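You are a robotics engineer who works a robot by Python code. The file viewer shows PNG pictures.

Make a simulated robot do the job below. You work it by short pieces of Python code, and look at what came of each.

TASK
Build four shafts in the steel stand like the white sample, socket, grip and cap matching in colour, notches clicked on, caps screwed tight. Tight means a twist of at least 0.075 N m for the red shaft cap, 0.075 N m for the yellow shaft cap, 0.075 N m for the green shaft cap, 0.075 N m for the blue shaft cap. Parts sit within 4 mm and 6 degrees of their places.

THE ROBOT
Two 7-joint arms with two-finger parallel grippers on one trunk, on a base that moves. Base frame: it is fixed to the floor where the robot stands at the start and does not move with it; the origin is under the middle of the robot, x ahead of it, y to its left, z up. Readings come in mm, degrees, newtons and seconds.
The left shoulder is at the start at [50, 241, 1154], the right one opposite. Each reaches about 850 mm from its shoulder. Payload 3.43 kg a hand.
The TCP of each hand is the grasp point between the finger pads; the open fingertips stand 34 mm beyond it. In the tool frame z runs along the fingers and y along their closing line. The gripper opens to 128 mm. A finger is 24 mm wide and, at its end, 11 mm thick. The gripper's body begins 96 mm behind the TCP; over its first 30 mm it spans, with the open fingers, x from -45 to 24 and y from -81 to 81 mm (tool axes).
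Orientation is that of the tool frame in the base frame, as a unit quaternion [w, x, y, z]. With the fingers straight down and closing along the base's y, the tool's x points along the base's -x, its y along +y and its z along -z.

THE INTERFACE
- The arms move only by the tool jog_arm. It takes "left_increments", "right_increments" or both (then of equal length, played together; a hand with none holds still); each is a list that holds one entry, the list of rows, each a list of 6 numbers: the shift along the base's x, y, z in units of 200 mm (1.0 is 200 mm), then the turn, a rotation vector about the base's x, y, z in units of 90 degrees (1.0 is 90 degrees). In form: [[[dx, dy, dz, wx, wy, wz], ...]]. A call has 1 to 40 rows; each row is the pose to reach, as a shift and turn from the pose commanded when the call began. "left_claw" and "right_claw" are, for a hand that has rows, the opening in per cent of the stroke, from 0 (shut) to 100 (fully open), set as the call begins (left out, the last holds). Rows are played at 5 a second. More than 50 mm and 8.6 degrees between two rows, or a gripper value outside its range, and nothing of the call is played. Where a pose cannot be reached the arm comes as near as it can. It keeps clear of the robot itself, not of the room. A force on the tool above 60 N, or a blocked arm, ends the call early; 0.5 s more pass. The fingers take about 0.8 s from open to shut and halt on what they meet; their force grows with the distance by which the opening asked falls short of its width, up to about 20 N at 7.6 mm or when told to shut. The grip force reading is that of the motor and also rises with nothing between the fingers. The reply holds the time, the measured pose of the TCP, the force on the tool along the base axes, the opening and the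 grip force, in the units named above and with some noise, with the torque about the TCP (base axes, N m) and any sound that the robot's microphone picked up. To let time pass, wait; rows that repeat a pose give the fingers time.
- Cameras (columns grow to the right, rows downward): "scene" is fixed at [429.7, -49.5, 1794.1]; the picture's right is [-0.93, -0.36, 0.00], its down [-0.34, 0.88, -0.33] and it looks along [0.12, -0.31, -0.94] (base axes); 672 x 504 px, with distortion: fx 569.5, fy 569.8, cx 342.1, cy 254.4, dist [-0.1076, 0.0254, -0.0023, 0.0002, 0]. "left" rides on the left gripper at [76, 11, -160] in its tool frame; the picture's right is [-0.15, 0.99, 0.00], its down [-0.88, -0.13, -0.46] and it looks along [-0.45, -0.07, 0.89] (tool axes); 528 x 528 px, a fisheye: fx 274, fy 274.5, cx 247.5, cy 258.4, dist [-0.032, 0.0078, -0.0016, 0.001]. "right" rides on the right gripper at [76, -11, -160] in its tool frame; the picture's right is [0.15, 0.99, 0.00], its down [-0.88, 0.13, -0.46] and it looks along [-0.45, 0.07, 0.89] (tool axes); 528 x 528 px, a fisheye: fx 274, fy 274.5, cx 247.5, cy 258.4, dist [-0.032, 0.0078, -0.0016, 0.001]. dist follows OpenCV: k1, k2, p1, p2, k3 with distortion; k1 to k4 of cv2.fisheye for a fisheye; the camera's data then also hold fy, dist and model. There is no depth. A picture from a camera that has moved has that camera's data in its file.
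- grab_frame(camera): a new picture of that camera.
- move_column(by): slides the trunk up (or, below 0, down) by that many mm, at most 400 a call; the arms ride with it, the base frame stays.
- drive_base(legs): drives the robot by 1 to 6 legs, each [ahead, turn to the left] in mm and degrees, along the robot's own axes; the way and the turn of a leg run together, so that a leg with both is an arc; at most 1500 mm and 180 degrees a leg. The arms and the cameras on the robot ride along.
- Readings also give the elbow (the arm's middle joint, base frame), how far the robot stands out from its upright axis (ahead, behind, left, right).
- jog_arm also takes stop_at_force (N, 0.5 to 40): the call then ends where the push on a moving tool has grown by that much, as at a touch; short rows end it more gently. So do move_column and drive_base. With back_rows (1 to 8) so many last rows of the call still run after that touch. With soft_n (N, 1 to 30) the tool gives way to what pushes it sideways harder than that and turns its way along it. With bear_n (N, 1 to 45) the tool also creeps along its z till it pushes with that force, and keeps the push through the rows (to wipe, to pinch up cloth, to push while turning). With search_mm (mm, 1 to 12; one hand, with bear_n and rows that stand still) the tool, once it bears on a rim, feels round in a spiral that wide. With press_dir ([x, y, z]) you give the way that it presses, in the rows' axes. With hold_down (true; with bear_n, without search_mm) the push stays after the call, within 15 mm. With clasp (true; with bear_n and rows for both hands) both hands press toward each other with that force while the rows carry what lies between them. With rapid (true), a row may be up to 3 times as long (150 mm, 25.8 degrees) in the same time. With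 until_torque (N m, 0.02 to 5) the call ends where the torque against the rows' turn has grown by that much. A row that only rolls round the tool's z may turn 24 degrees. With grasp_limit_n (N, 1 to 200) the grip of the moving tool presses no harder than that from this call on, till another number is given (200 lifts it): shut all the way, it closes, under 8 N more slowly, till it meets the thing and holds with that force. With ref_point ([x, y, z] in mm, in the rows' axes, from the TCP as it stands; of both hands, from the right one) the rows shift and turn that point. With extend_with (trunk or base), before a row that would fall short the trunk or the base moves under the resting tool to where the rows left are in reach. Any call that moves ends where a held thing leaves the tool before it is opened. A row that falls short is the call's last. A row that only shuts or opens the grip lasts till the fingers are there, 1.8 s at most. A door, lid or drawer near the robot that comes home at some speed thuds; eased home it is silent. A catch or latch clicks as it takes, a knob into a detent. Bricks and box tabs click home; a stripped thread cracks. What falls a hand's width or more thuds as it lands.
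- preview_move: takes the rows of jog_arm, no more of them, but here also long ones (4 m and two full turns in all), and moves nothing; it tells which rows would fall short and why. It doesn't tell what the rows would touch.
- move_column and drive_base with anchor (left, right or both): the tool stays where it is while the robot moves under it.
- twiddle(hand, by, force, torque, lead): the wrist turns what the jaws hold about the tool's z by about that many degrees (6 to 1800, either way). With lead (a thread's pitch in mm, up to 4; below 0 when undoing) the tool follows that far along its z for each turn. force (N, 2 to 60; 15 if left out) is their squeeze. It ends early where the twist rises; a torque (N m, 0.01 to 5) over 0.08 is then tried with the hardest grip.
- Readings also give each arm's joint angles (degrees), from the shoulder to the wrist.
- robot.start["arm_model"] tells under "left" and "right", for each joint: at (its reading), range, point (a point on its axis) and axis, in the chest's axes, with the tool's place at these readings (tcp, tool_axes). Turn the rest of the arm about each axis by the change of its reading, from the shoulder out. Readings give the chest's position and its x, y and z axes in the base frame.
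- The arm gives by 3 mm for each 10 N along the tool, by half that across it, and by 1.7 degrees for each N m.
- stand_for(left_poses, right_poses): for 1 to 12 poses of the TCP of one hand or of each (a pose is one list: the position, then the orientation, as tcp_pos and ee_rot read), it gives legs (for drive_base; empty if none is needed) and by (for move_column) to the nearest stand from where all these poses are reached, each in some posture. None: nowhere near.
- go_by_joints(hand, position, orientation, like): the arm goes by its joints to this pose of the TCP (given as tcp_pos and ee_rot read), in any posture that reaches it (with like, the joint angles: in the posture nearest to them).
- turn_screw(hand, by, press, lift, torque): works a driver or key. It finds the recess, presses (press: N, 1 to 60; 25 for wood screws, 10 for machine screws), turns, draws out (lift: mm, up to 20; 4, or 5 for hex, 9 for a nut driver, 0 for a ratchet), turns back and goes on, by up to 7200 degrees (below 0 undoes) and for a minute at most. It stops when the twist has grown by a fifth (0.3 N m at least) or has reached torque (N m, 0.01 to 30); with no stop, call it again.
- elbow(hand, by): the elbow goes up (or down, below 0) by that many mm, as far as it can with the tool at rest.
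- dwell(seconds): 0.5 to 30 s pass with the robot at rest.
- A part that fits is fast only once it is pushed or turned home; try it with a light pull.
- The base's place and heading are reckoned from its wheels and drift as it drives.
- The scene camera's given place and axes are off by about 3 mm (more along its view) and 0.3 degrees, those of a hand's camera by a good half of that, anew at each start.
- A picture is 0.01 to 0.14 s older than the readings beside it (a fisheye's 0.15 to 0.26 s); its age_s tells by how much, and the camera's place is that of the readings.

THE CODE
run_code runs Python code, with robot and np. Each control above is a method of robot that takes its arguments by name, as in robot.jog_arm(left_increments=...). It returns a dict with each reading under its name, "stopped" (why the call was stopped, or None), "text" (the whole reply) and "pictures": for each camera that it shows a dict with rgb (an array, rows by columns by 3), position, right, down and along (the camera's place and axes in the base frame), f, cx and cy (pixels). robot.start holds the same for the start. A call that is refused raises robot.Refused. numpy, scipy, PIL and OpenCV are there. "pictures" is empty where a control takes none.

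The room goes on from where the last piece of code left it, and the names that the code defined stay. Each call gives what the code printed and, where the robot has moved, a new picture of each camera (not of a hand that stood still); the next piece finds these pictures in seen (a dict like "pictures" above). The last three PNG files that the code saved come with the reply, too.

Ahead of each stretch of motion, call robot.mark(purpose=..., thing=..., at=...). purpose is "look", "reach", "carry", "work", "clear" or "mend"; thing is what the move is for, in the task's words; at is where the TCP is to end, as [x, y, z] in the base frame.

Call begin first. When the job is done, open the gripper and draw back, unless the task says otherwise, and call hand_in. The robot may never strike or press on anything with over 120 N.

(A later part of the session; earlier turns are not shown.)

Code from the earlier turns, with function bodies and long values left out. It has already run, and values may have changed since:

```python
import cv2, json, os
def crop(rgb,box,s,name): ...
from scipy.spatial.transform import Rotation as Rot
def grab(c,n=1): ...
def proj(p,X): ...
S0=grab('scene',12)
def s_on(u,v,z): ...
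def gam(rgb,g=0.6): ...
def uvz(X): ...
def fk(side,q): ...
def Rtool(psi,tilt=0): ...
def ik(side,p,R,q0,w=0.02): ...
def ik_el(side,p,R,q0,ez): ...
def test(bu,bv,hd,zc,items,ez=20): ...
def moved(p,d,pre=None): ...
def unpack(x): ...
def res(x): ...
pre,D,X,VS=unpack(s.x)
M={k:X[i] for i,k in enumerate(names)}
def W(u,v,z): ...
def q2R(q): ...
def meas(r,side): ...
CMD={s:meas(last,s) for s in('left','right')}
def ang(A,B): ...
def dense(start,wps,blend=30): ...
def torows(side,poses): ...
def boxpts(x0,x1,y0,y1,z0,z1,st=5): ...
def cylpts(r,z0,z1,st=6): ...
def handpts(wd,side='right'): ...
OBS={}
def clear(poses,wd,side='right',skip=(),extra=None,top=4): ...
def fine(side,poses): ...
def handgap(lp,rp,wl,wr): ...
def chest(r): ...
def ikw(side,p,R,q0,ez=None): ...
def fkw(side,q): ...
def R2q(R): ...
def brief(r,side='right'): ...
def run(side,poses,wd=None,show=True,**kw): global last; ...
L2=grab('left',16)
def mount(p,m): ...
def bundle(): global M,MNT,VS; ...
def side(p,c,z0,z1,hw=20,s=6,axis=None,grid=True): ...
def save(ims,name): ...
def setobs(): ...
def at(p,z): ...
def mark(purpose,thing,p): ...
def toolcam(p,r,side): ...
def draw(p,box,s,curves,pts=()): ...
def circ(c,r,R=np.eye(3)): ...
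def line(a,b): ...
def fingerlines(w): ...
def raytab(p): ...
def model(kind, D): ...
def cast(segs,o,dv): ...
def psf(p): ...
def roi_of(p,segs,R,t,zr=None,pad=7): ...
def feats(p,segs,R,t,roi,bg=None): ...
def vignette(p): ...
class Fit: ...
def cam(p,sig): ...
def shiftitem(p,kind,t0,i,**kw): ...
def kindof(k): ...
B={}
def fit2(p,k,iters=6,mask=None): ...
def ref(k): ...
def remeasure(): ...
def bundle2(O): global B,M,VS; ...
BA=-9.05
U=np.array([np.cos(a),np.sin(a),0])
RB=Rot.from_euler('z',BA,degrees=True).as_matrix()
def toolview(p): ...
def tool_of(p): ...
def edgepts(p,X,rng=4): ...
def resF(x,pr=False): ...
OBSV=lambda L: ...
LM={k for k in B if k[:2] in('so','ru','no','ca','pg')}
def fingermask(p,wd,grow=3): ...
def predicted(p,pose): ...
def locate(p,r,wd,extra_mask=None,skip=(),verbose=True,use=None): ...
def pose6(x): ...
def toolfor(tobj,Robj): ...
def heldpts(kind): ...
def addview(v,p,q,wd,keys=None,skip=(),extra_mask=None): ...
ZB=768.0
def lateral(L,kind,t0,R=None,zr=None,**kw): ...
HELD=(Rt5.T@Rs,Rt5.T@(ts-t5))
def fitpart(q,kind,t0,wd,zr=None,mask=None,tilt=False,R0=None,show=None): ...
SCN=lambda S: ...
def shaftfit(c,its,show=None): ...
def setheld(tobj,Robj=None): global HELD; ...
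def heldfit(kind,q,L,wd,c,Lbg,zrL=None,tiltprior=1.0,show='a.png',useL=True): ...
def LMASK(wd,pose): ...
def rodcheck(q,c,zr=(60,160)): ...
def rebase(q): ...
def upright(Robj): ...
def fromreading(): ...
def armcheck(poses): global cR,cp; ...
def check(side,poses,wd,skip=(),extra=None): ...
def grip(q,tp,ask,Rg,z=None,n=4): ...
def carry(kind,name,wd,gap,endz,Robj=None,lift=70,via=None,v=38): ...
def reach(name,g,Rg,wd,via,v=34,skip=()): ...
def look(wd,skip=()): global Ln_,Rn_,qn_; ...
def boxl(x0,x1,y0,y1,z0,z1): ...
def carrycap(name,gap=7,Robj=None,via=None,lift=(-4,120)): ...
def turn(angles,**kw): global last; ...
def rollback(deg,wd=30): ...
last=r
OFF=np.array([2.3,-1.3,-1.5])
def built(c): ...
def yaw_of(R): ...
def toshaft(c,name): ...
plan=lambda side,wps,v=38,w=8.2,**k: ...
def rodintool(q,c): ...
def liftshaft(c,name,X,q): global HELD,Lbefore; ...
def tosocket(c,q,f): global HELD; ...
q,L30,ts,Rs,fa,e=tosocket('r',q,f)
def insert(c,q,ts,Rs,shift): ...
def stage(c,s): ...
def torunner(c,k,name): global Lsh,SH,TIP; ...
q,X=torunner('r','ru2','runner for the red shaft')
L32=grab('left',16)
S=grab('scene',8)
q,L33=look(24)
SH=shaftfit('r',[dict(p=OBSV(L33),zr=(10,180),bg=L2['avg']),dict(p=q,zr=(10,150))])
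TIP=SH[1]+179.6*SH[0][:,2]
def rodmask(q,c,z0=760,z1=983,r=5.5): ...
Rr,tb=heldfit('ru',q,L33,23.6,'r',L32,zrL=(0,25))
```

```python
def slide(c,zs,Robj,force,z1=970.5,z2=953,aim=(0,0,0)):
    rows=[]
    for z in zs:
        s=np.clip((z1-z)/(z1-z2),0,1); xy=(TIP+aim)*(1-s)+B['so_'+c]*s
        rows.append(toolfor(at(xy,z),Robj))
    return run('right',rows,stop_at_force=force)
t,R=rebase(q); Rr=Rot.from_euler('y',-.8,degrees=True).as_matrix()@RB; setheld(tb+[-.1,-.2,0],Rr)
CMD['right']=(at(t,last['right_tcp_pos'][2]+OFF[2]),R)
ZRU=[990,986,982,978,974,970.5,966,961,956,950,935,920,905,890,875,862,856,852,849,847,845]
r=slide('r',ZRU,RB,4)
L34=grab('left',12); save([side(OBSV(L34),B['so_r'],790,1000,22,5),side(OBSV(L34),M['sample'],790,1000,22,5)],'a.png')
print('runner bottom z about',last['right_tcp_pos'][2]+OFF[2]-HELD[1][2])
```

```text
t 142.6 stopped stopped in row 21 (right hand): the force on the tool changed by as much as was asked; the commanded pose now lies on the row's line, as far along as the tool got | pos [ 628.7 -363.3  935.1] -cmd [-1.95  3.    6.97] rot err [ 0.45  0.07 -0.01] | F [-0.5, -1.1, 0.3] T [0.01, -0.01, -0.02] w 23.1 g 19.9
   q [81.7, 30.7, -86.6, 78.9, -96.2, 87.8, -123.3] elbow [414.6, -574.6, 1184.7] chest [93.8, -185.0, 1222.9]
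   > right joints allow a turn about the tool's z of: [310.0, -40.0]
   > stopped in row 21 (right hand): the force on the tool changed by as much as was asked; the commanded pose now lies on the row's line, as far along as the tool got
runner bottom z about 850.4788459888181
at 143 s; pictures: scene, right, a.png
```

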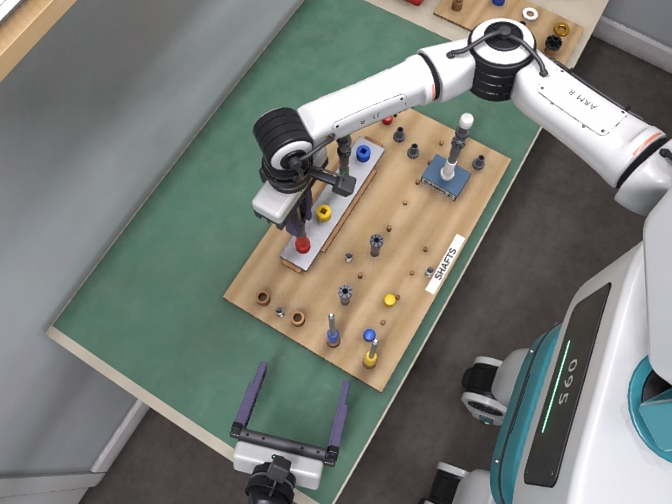

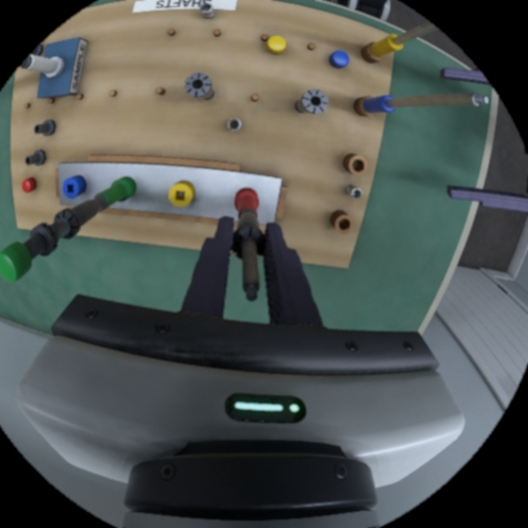

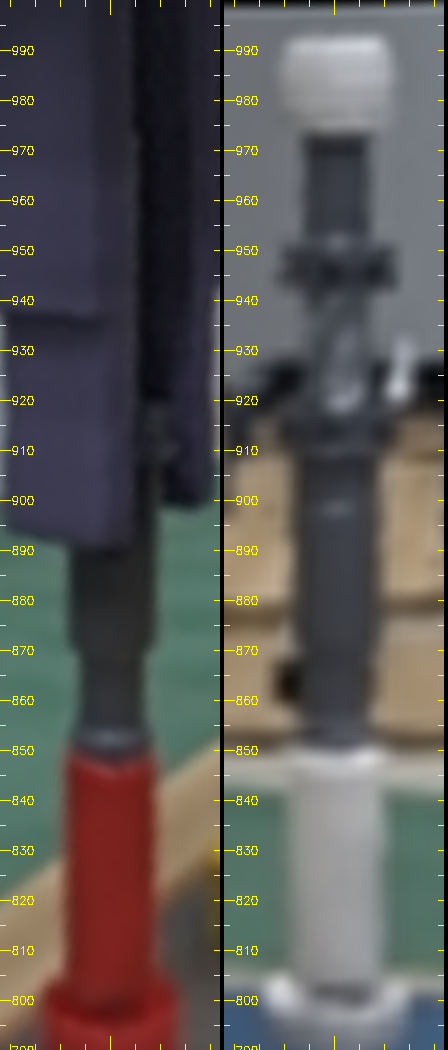

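```python
def remeasure_shaft(c,L=None,bg=None,zr=(120,185),usescene=True,q=None,show='a.png'):
    global SH,TIP
    its=[]
    if L is not None: its.append(dict(p=OBSV(L),zr=zr,bg=(bg or L2)['avg']))
    if usescene: its.append(dict(p=SCN(grab('scene',8)),zr=zr,bg=S0['avg']))
    if q is not None: its.append(dict(p=q,zr=(zr[0],160)))
    SH=shaftfit(c,its,show); TIP=SH[1]+179.6*SH[0][:,2]
def tospring(c,k,name,Rg=None,via=None):
    stage(c,1); p0,R0_=fromreading(); g=at(B[k],809); Rg=Rtool(BA) if Rg is None else Rg
    reach(name,g,Rg,34,via or [(p0-50*U+[0,0,2],R0_,25),(at(g,895),Rg,40)],v=32)
    q,L=look(34)
    (Rp,tp),f=fitpart(q,'sp',at(B[k],ZB),34); print(f.x,np.array(f.rms))
    t,R=tool_of(q); print('in tool',R.T@(tp-t))
    save([draw(q,(215,200,285,275),9,[circ(tp,7),circ(tp+[0,0,24],7)])],'b.png')
    return q,L,tp
q,L35,tp=tospring('r','spB','spring for the red shaft')
remeasure_shaft('r',L35)
```

```text
10 rows [(('sh_r', 'finger'), (3.4, 2)), (('ru1', 'finger'), (9.0, 29)), (('spB', 'finger'), (9.3, 22)), (('sh_r', 'body'), (27.6, 25))]
every row is in reach
arm (49, 'sh_r', 9) joint margin 27 end q [  69.   39.  -94.   95. -108.   75. -113.] elbow [ 373. -611. 1131.]
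t 145.5 stopped None | pos [ 543.4 -376.8  807.3] -cmd [-0.54  0.58 -1.7 ] rot err [-0.22  0.13  0.1 ] | F [-0.9, 0.1, -0.5] T [-0.06, 0.02, 0.01] w 34.4 g 0.1
   q [68.3, 38.9, -93.3, 94.6, -108.7, 75.0, -113.2] elbow [373.9, -610.0, 1129.8] chest [94.0, -185.1, 1222.9]
   > right joints allow a turn about the tool's z of: [320.0, -60.0]
located 8 rms 0.26 true [ 544.91 -378.1   806.78] true-read [ 1.51 -1.3  -0.52] true-cmd [ 0.97 -0.73 -2.22] rot-cmd [-0.3   0.1   0.07]
[-0.8  -0.43] [3.4]
in tool [ 1.76  0.23 38.78]
shaft r [0.16 0.15 0.46 0.18] [0.2  0.23 0.11 0.09] [ 2.6 13.2] tip-socket [  0.73  -1.29 181.56]
at 145 s; pictures: scene, right, b.png, a.png
```

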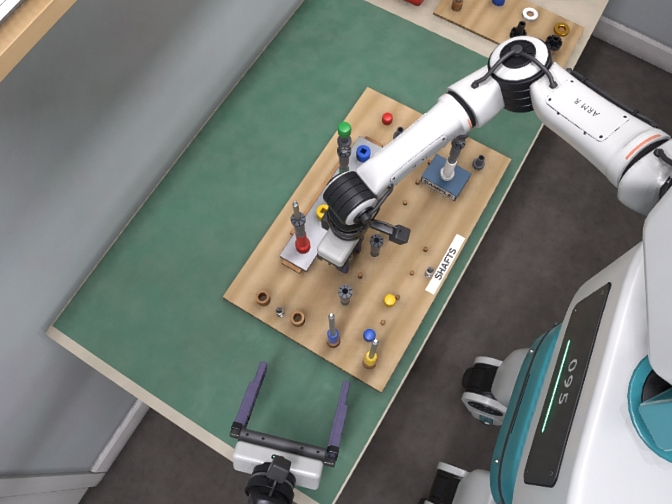

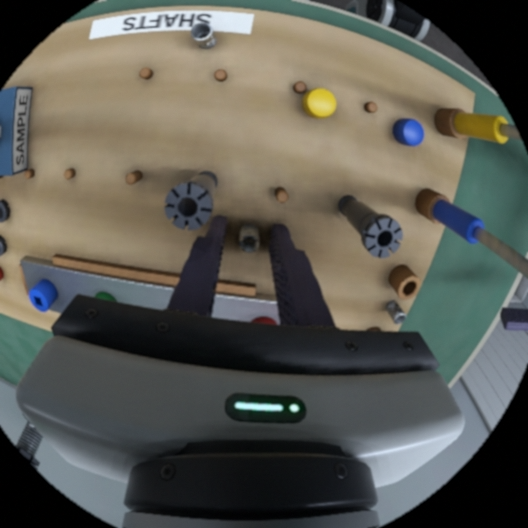

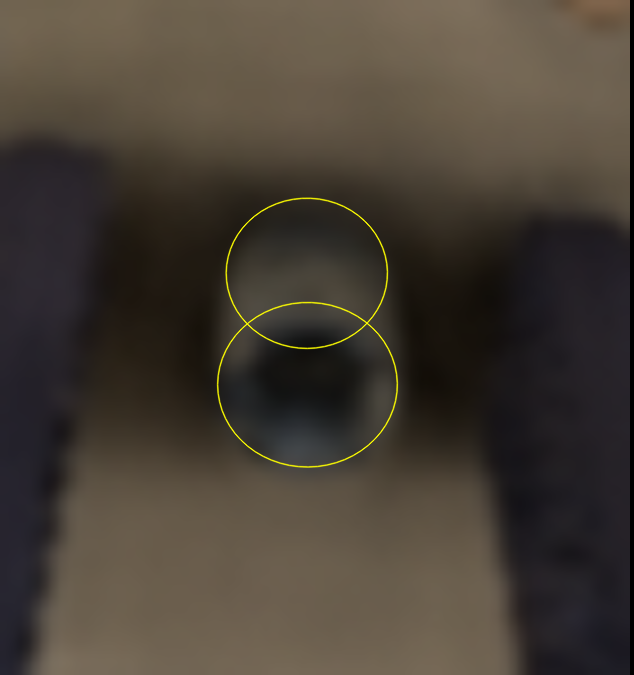

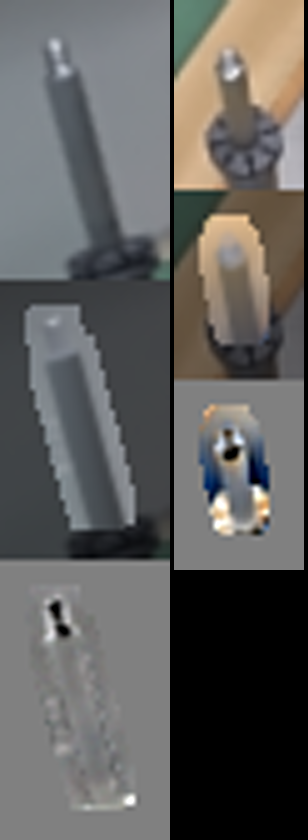

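```python
def hoverview(c,q,L,kind,wd):
    t,R=tool_of(q); ts=t+R@HELD[1]; r_,h={'sp':(7,24),'no':(11.8,8),'cap':(10.7,16)}[kind]
    cv=[circ(ts,r_),circ(ts+[0,0,h],r_),circ(TIP,2.7),circ(TIP-[0,0,10.5],4.6),circ(SH[1]+114.2*SH[0][:,2],12.2)]
    if kind=='no': cv.append(circ(ts+[0,0,31],6.5))
    u0=proj(VS['L2'],TIP)[0].astype(int); fl=[c_@R.T+t for c_ in fingerlines(wd+1)]
    save([draw(q,(225,185,275,265),11,cv),draw(OBSV(L),(u0[0]-22,max(0,u0[1]-27),u0[0]+22,u0[1]+25),14,cv+fl[:0]),side(OBSV(L),TIP,940,1020,20,11)],'b.png')
    print('bottom-tip',ts-TIP); return ts
def tipfrom(c,q,L,z0):
    # rod above the last part: side camera for x, hand camera for y
    global SH,TIP
    t,R=tool_of(q); ts=t+R@HELD[1]; m=np.zeros((528,528),np.uint8)
    cv2.fillConvexPoly(m,cv2.convexHull(proj(q,np.vstack([circ(ts,13),circ(ts+[0,0,30],13)])).astype(np.int32)),1)
    def comp(D):
        s=model('sh',D)+[(a,b+46.,c_,d+46.,l+'2' if l not in('top',) else 'top') for a,b,c_,d,l in model('ru',D) if l!='hole']
        if z0>130: s+=[(6.9,114.3,6.9,138.3,'sp'),(6.9,138.3,4,138.3,'spt')]
        return s
    base=at(B['so_'+c],803.1); pose=lambda x:(Rot.from_rotvec(np.radians([x[2],x[3],0])).as_matrix()@RB,base+[x[0],x[1],0])
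    its=[dict(p=OBSV(L),kind=comp,pose=pose,zr=(50,176),bg=L2['avg']),dict(p=q,kind=comp,pose=pose,zr=(100,176),mask=(m>0)|fingermask(q,13,1))]
    f=Fit(its,[0,0,0,0],[.3,.3,.12,.12],prior=[.25,.25,1.5,1.5]); f.solve(9); SH=pose(f.x); TIP=SH[1]+179.6*SH[0][:,2]
    print('shaft',f.x,np.array(f.rms),'tip-socket',TIP-B['so_'+c]); save(f.pics(5),'a.png')
g=grip(q,tp,9,Rtool(BA),z=809); setheld(at(tp,ZB)); OBS.pop('spB')
TIP=at(B['so_r'],982.7)+[.3,-.4,0]
r=carry('sp','spring for the red shaft',14,10,957,lift=130)
q,L36=look(14); tipfrom('r',q,L36,120); ts=hoverview('r',q,L36,'sp',13.6)
```

```text
t 146.5 stopped None | pos [ 541.  -376.1  811.5] -cmd [-2.14  1.7   2.5 ] rot err [ 0.26  0.32 -0.01] | F [-0.4, -0.5, 0.2] T [0.0, -0.01, 0.01] w 13.1 g 11.7
   q [68.5, 39.5, -93.0, 95.4, -108.2, 75.2, -113.2] elbow [371.8, -611.2, 1128.3] chest [93.9, -185.1, 1222.9]
   > right joints allow a turn about the tool's z of: [320.0, -60.0]
12 rows [(('sh_r', 'held'), (9.5, 35)), (('ru1', 'finger'), (11.1, 0)), (('sh_r', 'finger'), (16.3, 35)), (('sh_r', 'body'), (28.4, 0))]
every row is in reach
arm (55, 'sh_r', 0) joint margin 15 end q [  91.   31.  -82.   79.  -91.   98. -123.] elbow [ 415. -572. 1229.]
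t 148.5 stopped stopped in row 8 (right hand): the held thing left the tool; the commanded pose is now the measured one | pos [ 560.9 -374.2  991. ] -cmd [-71.12  -7.89 -42.7 ] rot err [0.35 0.09 0.1 ] | F [0.1, -0.1, -0.4] T [-0.01, 0.0, 0.0] w 8.8 g 0.0
   q [84.9, 40.8, -82.6, 100.1, -92.9, 94.4, -113.0] elbow [385.3, -617.3, 1202.7] chest [93.9, -185.0, 1223.0]
   > right joints allow a turn about the tool's z of: [280.0, -50.0]
   > stopped in row 8 (right hand): the held thing left the tool; the commanded pose is now the measured one
located 14 rms 0.14 true [ 561.85 -375.31  989.4 ] true-read [ 0.95 -1.11 -1.6 ] true-cmd [ 0.95 -1.11 -1.6 ] rot-cmd [-0.11  0.05 -0.05]
shaft [ 0.13 -0.03 -0.14 -0.03] [4.5 4.9] tip-socket [  0.05   0.4  181.57]
bottom-tip [-70.02  -9.62 -34.3 ]
at 148 s; pictures: scene, right, a.png, b.png
```

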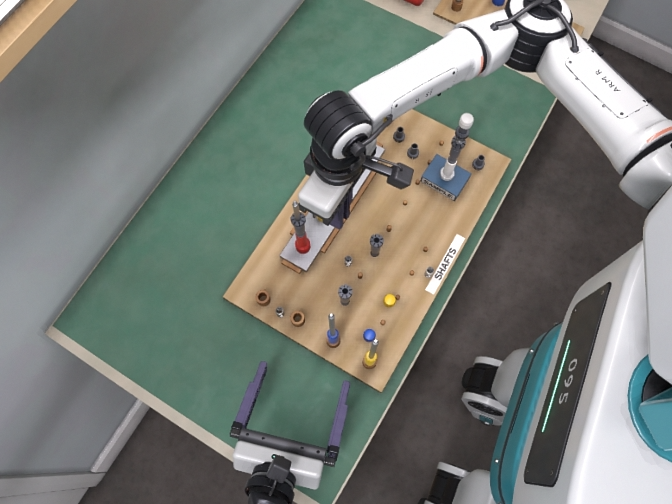

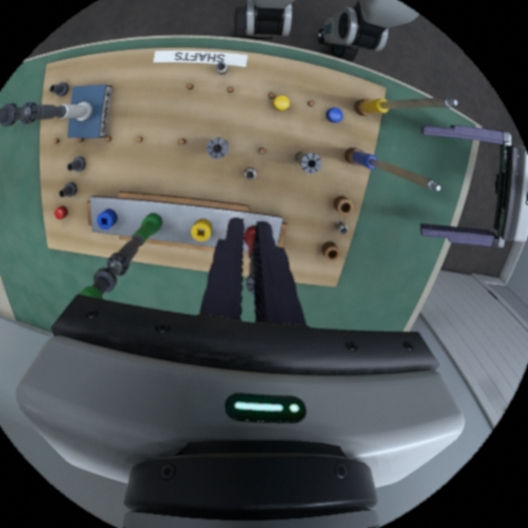

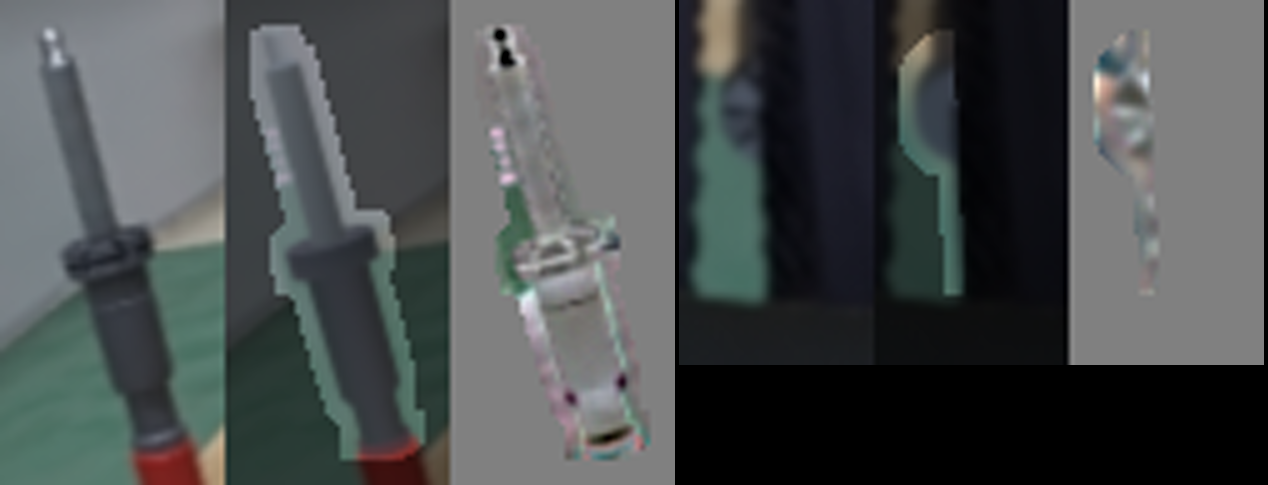

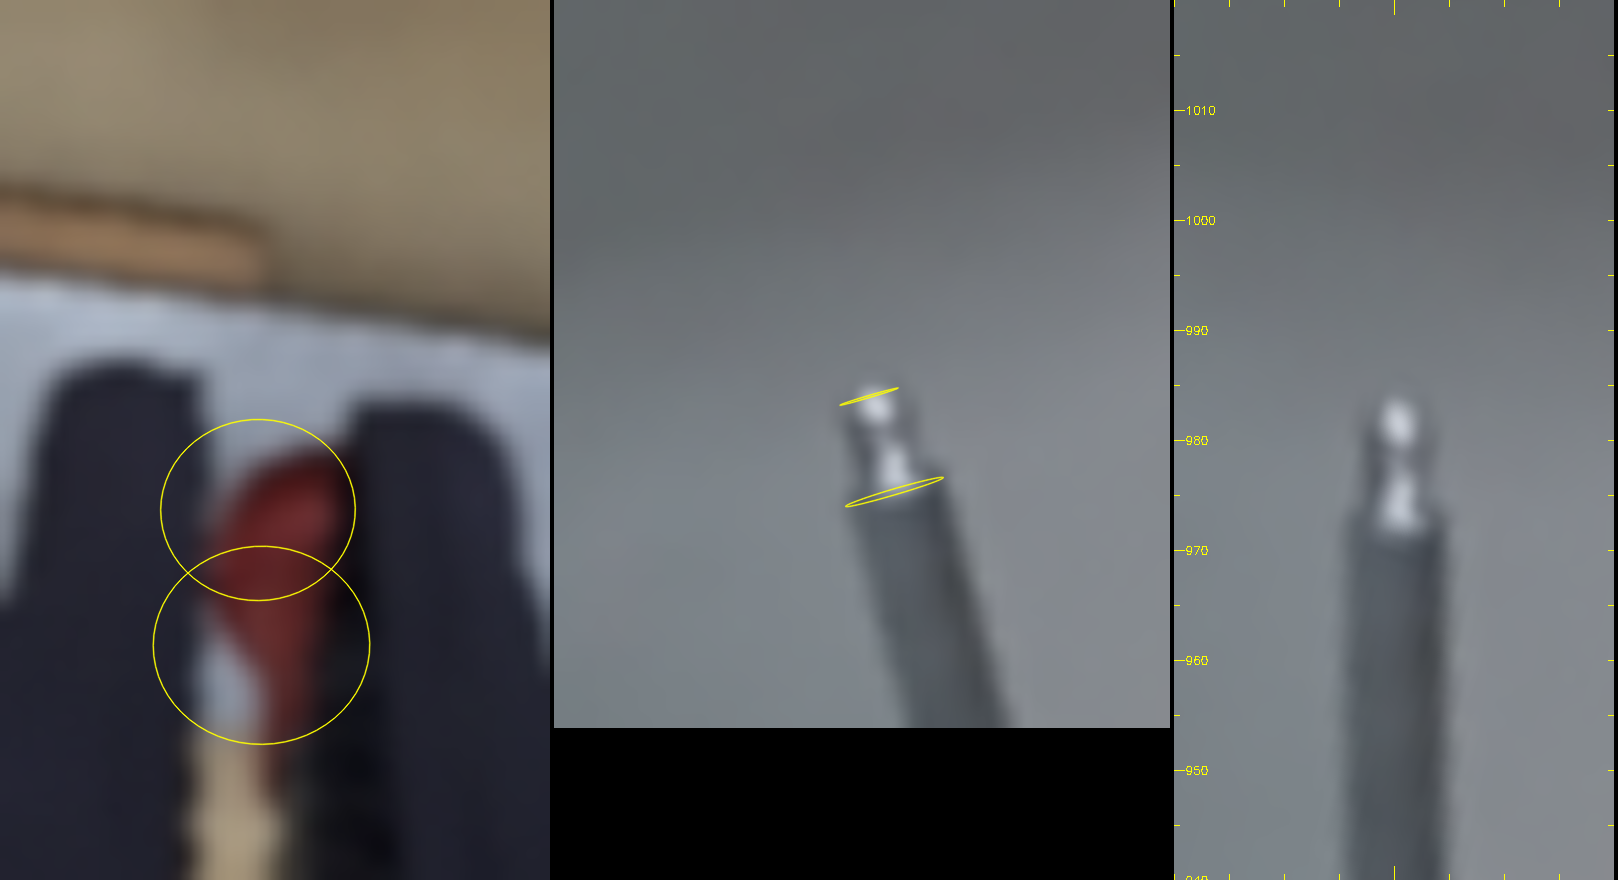

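```python
S=grab('scene',8); Rm=grab('right',8); qm=locate(Rm,last,9); Lm=grab('left',16)
print(last['text'][-400:])
cv=[circ(tp,7),circ(tp+[0,0,24],7)]
save([draw(qm,(225,150,275,200),12,cv),draw(SCN(S),(328,240,368,280),15,cv)],'a.png')
u=proj(VS['L2'],tp)[0].astype(int)
save([draw(OBSV(Lm),(u[0]-25,u[1]-35,u[0]+25,u[1]+20),12,cv),draw(OBSV(L2),(u[0]-25,u[1]-35,u[0]+25,u[1]+20),12,cv)],'b.png')
```

```text
located 14 rms 0.15 true [ 561.84 -375.3   989.43] true-read [ 0.94 -1.1  -1.57] true-cmd [ 0.94 -1.1  -1.57] rot-cmd [-0.1   0.05 -0.05]
w a turn about the tool's z of: [280.0, -50.0]
trunk travel left (down, up): [-394.0, 7.0]
robot x, y, heading: [95.5, -184.0, -0.9]
stands out: [515.0, 280.0, 547.0, 493.0]
chest position: [93.9, -185.0, 1223.0]
chest axes: [[0.9999, -0.0143, 0.0], [0.0143, 0.9999, -0.0001], [0.0, 0.0001, 1.0]]
stopped in row 8 (right hand): the held thing left the tool; the commanded pose is now the measured one
at 148 s; pictures: a.png, b.png
```

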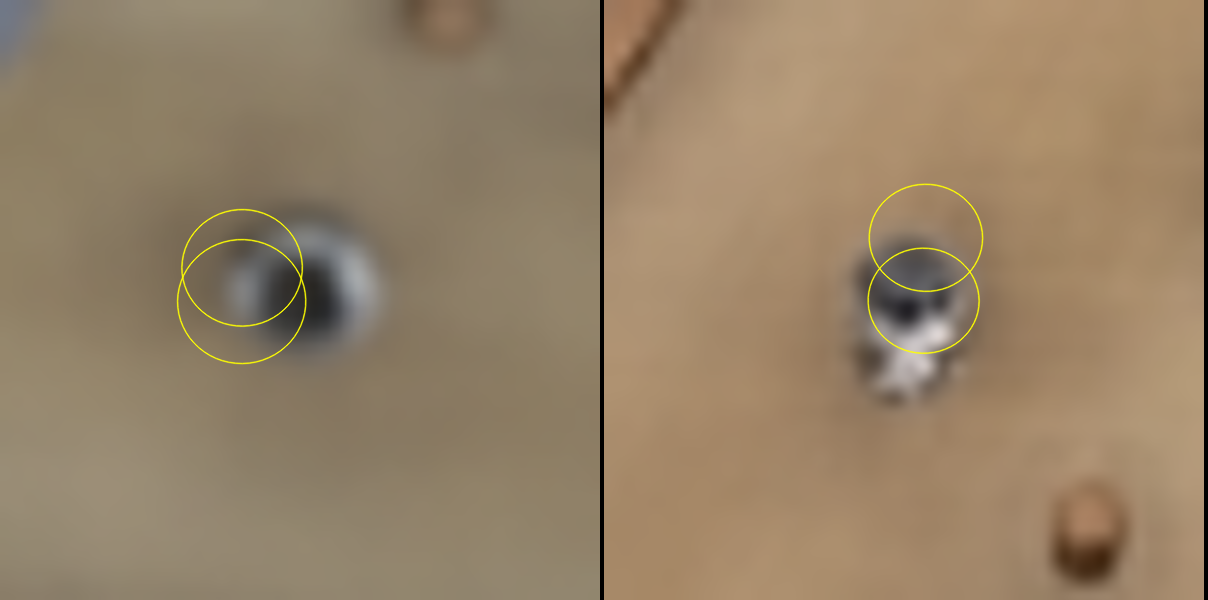

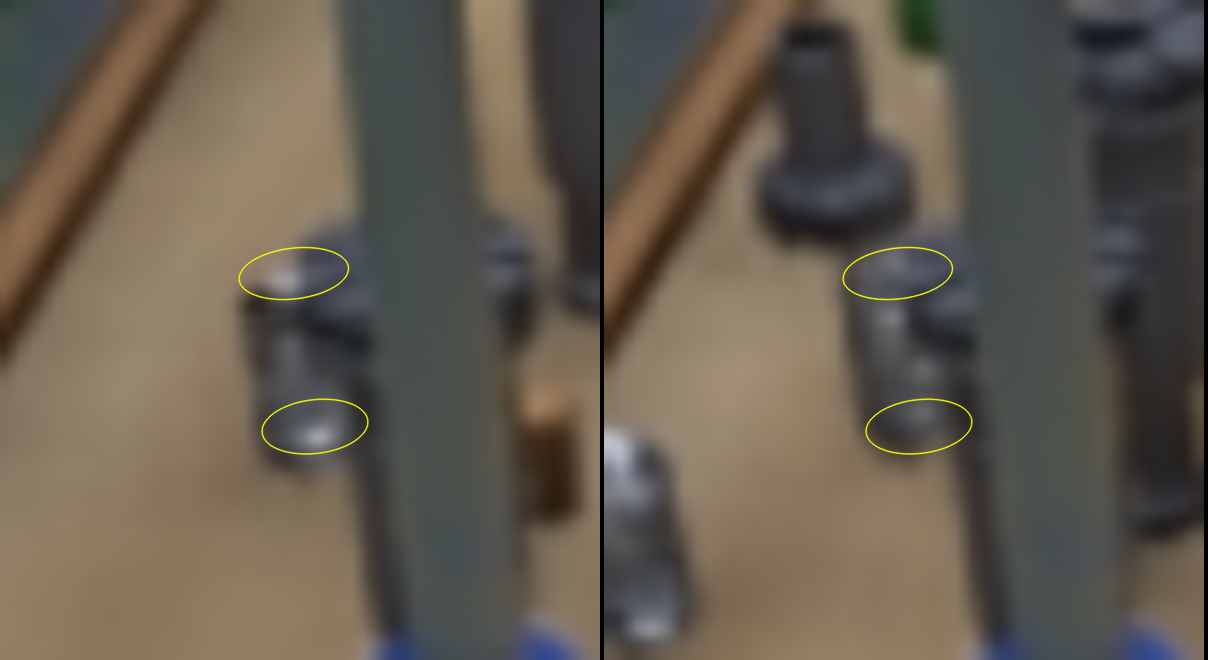

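```python
t0=tp+[0,7,0]
f=Fit([dict(p=p,kind='sp',pose=lambda x:(RB,t0+[x[0],x[1],0])) for p in(qm,SCN(S))],[0,0],[.3,.3],prior=[5,5]); f.solve(10); print(f.x,np.array(f.rms))
B['spB']=t0+[f.x[0],f.x[1],0]; print(B['spB'],uvz(B['spB'])); OBS['spB']=[(B['spB'][:2],7,792)]
TIP=at(B['so_r'],982.7)+[.05,.2,0]
p0,R0_=fromreading(); g=at(B['spB'],807.5); Rg=Rtool(BA)
ps=plan('right',[(at(g,900),Rg,40),(g,Rg)],v=34)
if check('right',ps,32):
    mark('mend','spring for the red shaft',g); r=run('right',ps,wd=32)
    q,L=look(32)
    (Rp,tp),f=fitpart(q,'sp',at(B['spB'],ZB),32); print(f.x,np.array(f.rms))
    t,R=tool_of(q); print('in tool',R.T@(tp-t))
    save([draw(q,(215,200,285,275),9,[circ(tp,7),circ(tp+[0,0,24],7)])],'b.png')
```

```text
[ 0.06 -0.27] [4.6 4.8]
[ 543.2  -371.08  768.  ] [ 594.81 -281.01  768.  ]
9 rows [(('ru1', 'finger'), (8.8, 26)), (('spB', 'finger'), (9.1, 26)), (('ru3', 'finger'), (24.1, 26)), (('sh_r', 'body'), (29.3, 21))]
every row is in reach
arm (48, 'sh_r', 8) joint margin 21 end q [  68.   38.  -92.   95. -109.   76. -112.] elbow [ 374. -607. 1126.]
t 150.5 stopped None | pos [ 540.9 -368.   809. ] -cmd [-2.3   3.08  1.5 ] rot err [0.35 0.09 0.1 ] | F [-0.1, -0.4, -0.8] T [-0.01, -0.03, -0.02] w 31.7 g 0.1
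   q [67.2, 38.3, -91.7, 95.0, -109.5, 75.8, -112.5] elbow [371.8, -607.8, 1123.4] chest [93.9, -185.1, 1222.9]
   > right joints allow a turn about the tool's z of: [320.0, -60.0]
located 8 rms 0.27 true [ 543.47 -369.38  808.65] true-read [ 2.57 -1.38 -0.35] true-cmd [0.26 1.7  1.15] rot-cmd [0.24 0.05 0.11]
[-0.09  0.16] [3.8]
in tool [ 0.05 -1.74 40.64]
at 151 s; pictures: scene, right, b.png
```

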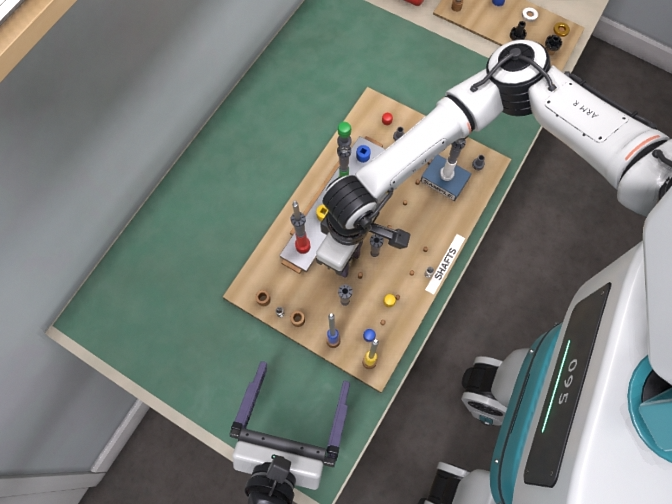

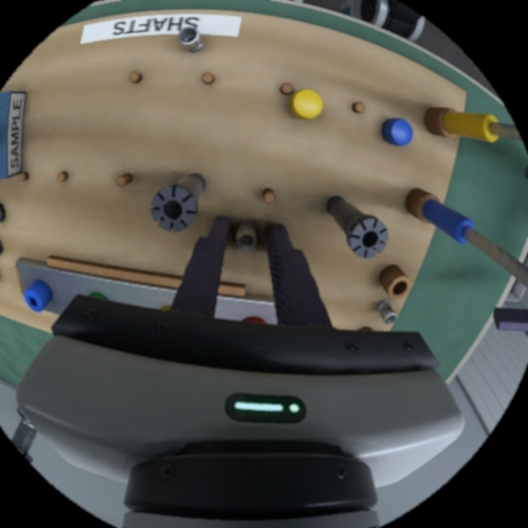

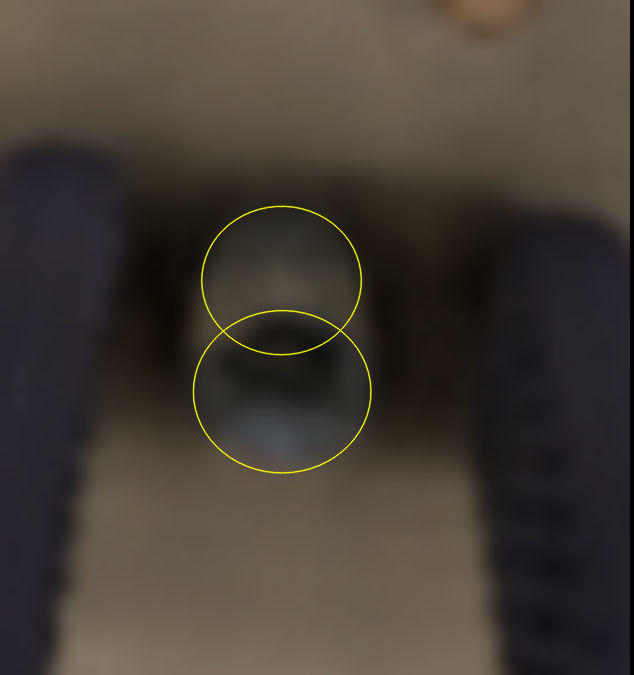

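```python
g=grip(q,tp,0,Rtool(BA),z=807,n=4); setheld(at(tp,ZB)); OBS.pop('spB')
mark('carry','spring for the red shaft',at(TIP,957))
r=run('right',plan('right',[(g+[0,0,20],Rtool(BA))],v=10))
q,L=look(13); t,R=tool_of(q); ts=t+R@HELD[1]
u=proj(VS['L2'],ts)[0].astype(int); cv=[circ(ts,7),circ(ts+[0,0,24],7)]
save([draw(q,(215,200,285,275),9,cv),draw(OBSV(L),(u[0]-25,u[1]-35,u[0]+25,u[1]+20),12,cv)],'b.png')
```

```text
t 151.4 stopped None | pos [ 539.6 -369.2  807.5] -cmd [-3.51  1.72  0.5 ] rot err [-0.13 -0.22  0.22] | F [-0.6, 0.1, -0.7] T [0.01, -0.01, 0.0] w 12.9 g 20.2
   q [67.2, 38.5, -91.9, 95.5, -109.9, 76.1, -112.1] elbow [371.1, -608.3, 1124.4] chest [93.9, -185.1, 1222.9]
   > right joints allow a turn about the tool's z of: [320.0, -60.0]
t 152.9 stopped None | pos [ 539.4 -370.   828.8] -cmd [-3.71  0.92  1.8 ] rot err [-0.13 -0.22  0.22] | F [0.1, -0.7, -0.1] T [0.02, -0.02, -0.01] w 12.9 g 20.1
   q [69.0, 39.5, -91.0, 97.7, -108.5, 78.2, -111.6] elbow [375.3, -612.5, 1133.2] chest [93.9, -185.1, 1222.9]
   > right joints allow a turn about the tool's z of: [310.0, -60.0]
located 8 rms 0.26 true [ 541.54 -371.91  827.42] true-read [ 2.14 -1.91 -1.38] true-cmd [-1.57 -0.99  0.42] rot-cmd [-0.21 -0.25  0.09]
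at 153 s; pictures: scene, right, b.png
```

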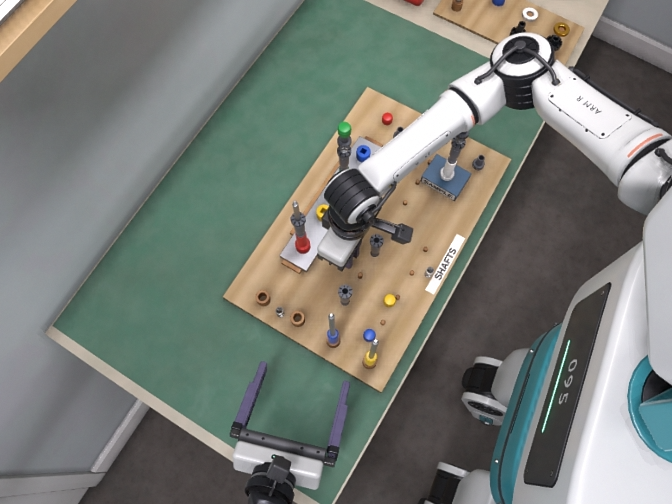

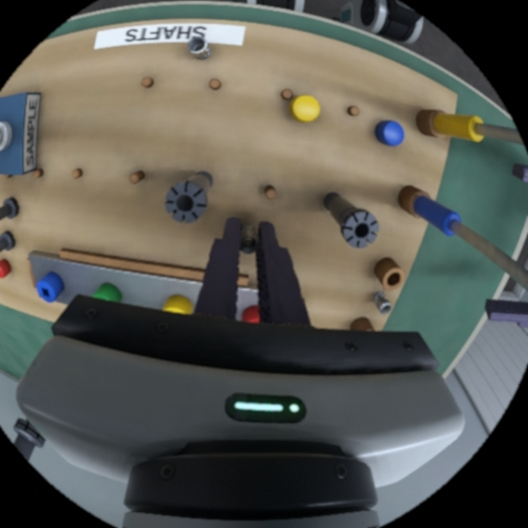

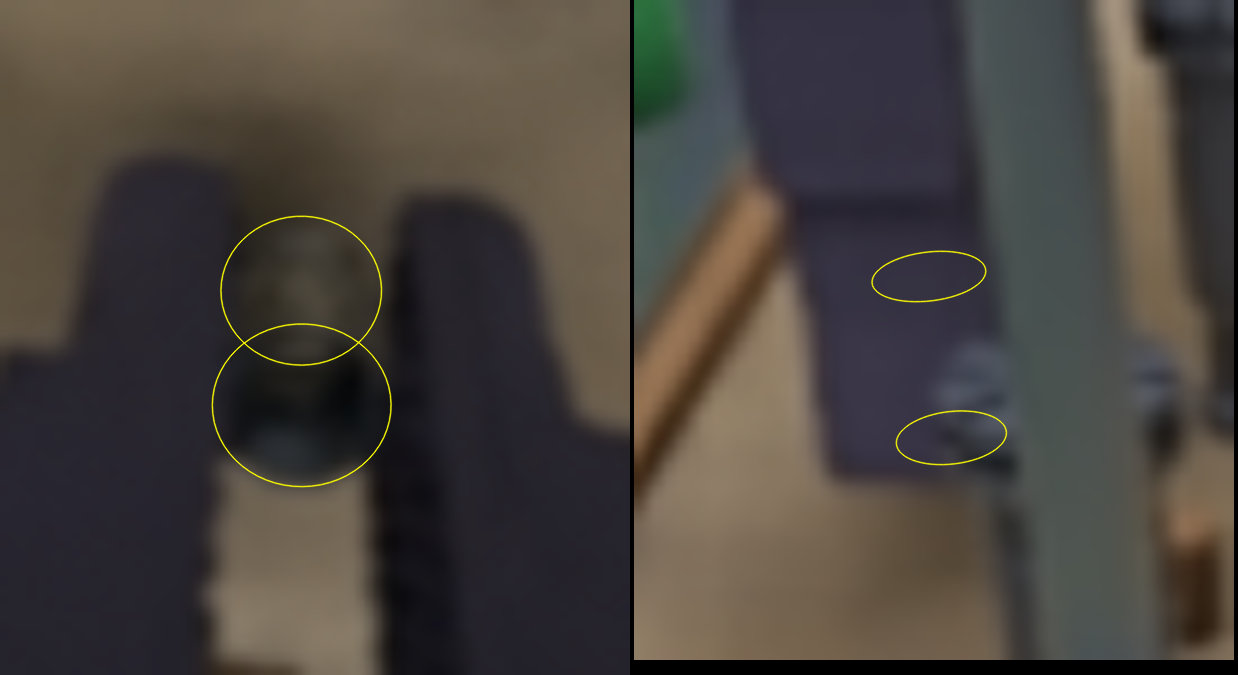

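```python
CMD['right']=(t,R)
r=carry('sp','spring for the red shaft',14,10,957,lift=110,v=32)
q,L36=look(14); tipfrom('r',q,L36,120); ts=hoverview('r',q,L36,'sp',13)
```

```text
12 rows [(('sh_r', 'held'), (9.5, 35)), (('ru1', 'finger'), (14.4, 0)), (('sh_r', 'finger'), (14.4, 35)), (('ru1', 'held'), (33.5, 6))]
every row is in reach
arm (68, 'sh_r', 0) joint margin 14 end q [  90.   30.  -81.   79.  -92.   99. -123.] elbow [ 416. -571. 1224.]
t 155.5 stopped None | pos [ 630.2 -363.3 1032.8] -cmd [-1.57  2.41  1.1 ] rot err [-0.01 -0.11 -0.35] | F [-1.1, -0.7, -0.8] T [-0.01, -0.02, 0.02] w 12.9 g 20.3
   q [90.0, 30.6, -81.5, 79.5, -91.6, 98.3, -122.7] elbow [414.7, -569.4, 1224.5] chest [93.6, -185.4, 1220.7]
   > right joints allow a turn about the tool's z of: [290.0, -40.0]
located 14 rms 0.09 true [ 632.08 -365.95 1032.27] true-read [ 1.88 -2.65 -0.53] true-cmd [ 0.31 -0.24  0.57] rot-cmd [-0.13 -0.08 -0.29]
shaft [ 0.1   0.05 -0.39 -0.17] [4.3 5.7] tip-socket [ -0.42   1.27 181.56]
bottom-tip [ 0.85 -1.4  10.58]
at 156 s; pictures: scene, right, a.png, b.png
```

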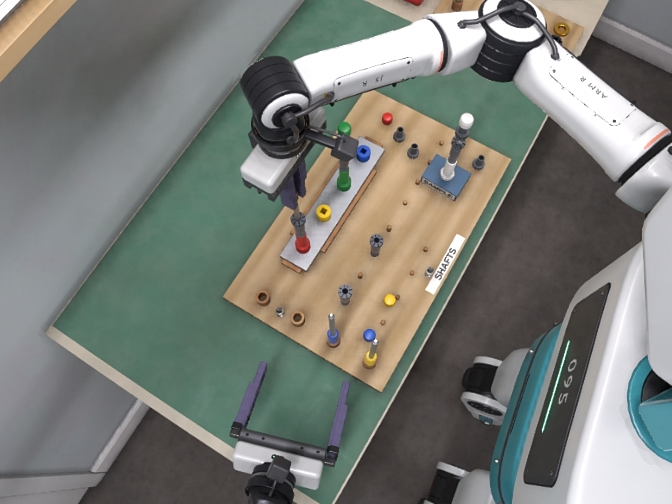

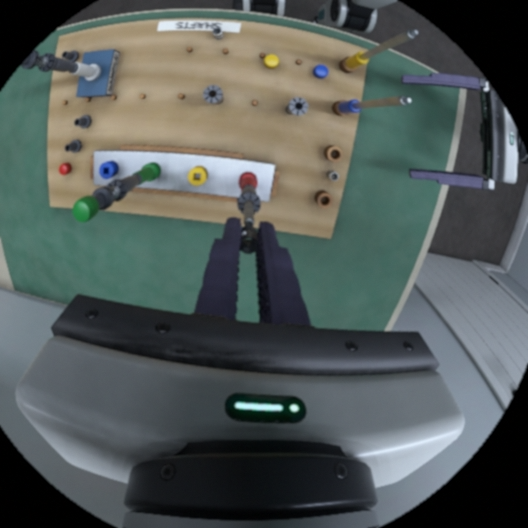

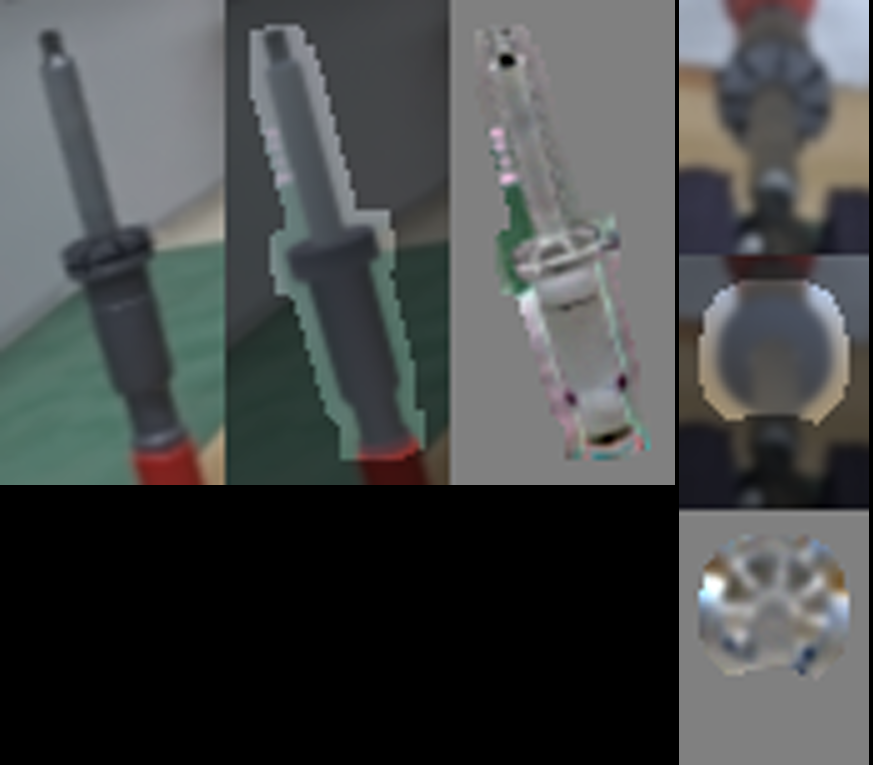

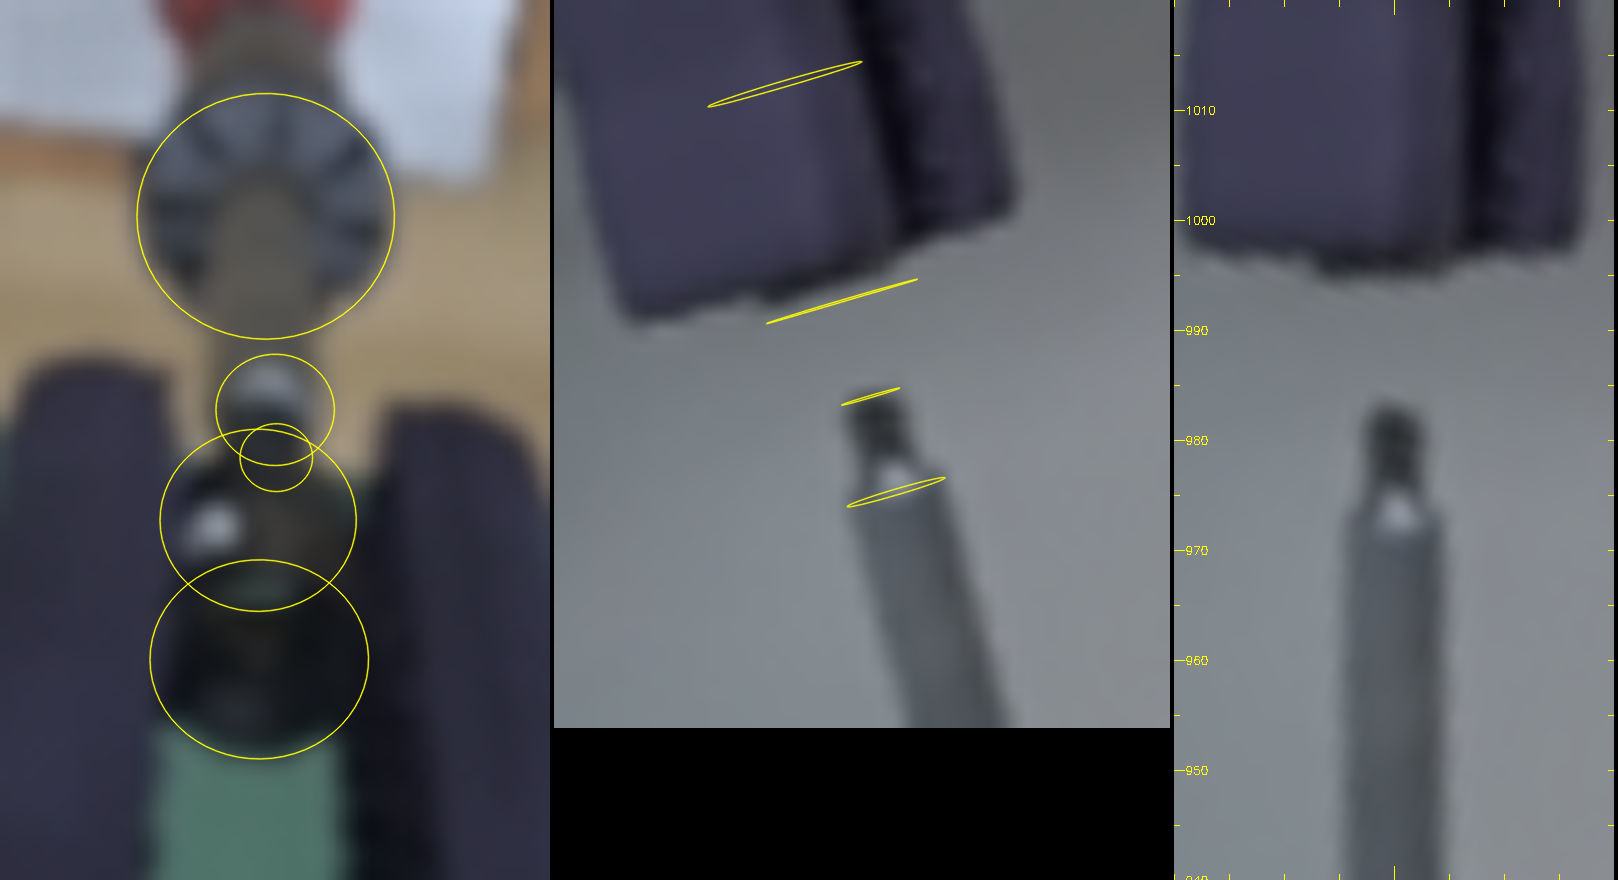

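```python
TIP=at(B['so_r'],982.7)+[0,.5,0]
def prep(q,tobj,Robj=None):
    t,R=rebase(q); setheld(tobj,R@HELD[0] if Robj is None else Robj); CMD['right']=(at(t,last['right_tcp_pos'][2]+OFF[2]),R)
prep(q,ts+[.8,0,1.])
ZSP=[988,985,981,977,973,969,964,950,936,926,922,919,917,915,913]
r=slide('r',ZSP,RB,3)
L37=grab('left',12); save([side(OBSV(L37),B['so_r'],880,1000,22,7),side(OBSV(L37),M['sample'],880,1000,22,7)],'a.png')
print('bottom z about',last['right_tcp_pos'][2]+OFF[2]-HELD[1][2])
```

```text
t 159.9 stopped stopped in row 15 (right hand): the force on the tool changed by as much as was asked; the commanded pose now lies on the row's line, as far along as the tool got | pos [ 629.1 -365.1  957.9] -cmd [-1.82  0.81  6.9 ] rot err [-0.    0.   -0.35] | F [0.8, -0.4, 0.4] T [-0.02, 0.01, 0.02] w 12.9 g 19.7
   q [83.1, 31.2, -84.4, 80.2, -96.2, 91.0, -122.8] elbow [414.2, -572.2, 1192.6] chest [93.6, -185.4, 1220.7]
   > right joints allow a turn about the tool's z of: [300.0, -40.0]
   > stopped in row 15 (right hand): the force on the tool changed by as much as was asked; the commanded pose now lies on the row's line, as far along as the tool got
bottom z about 918.3988179340429
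at 160 s; pictures: scene, right, a.png
```

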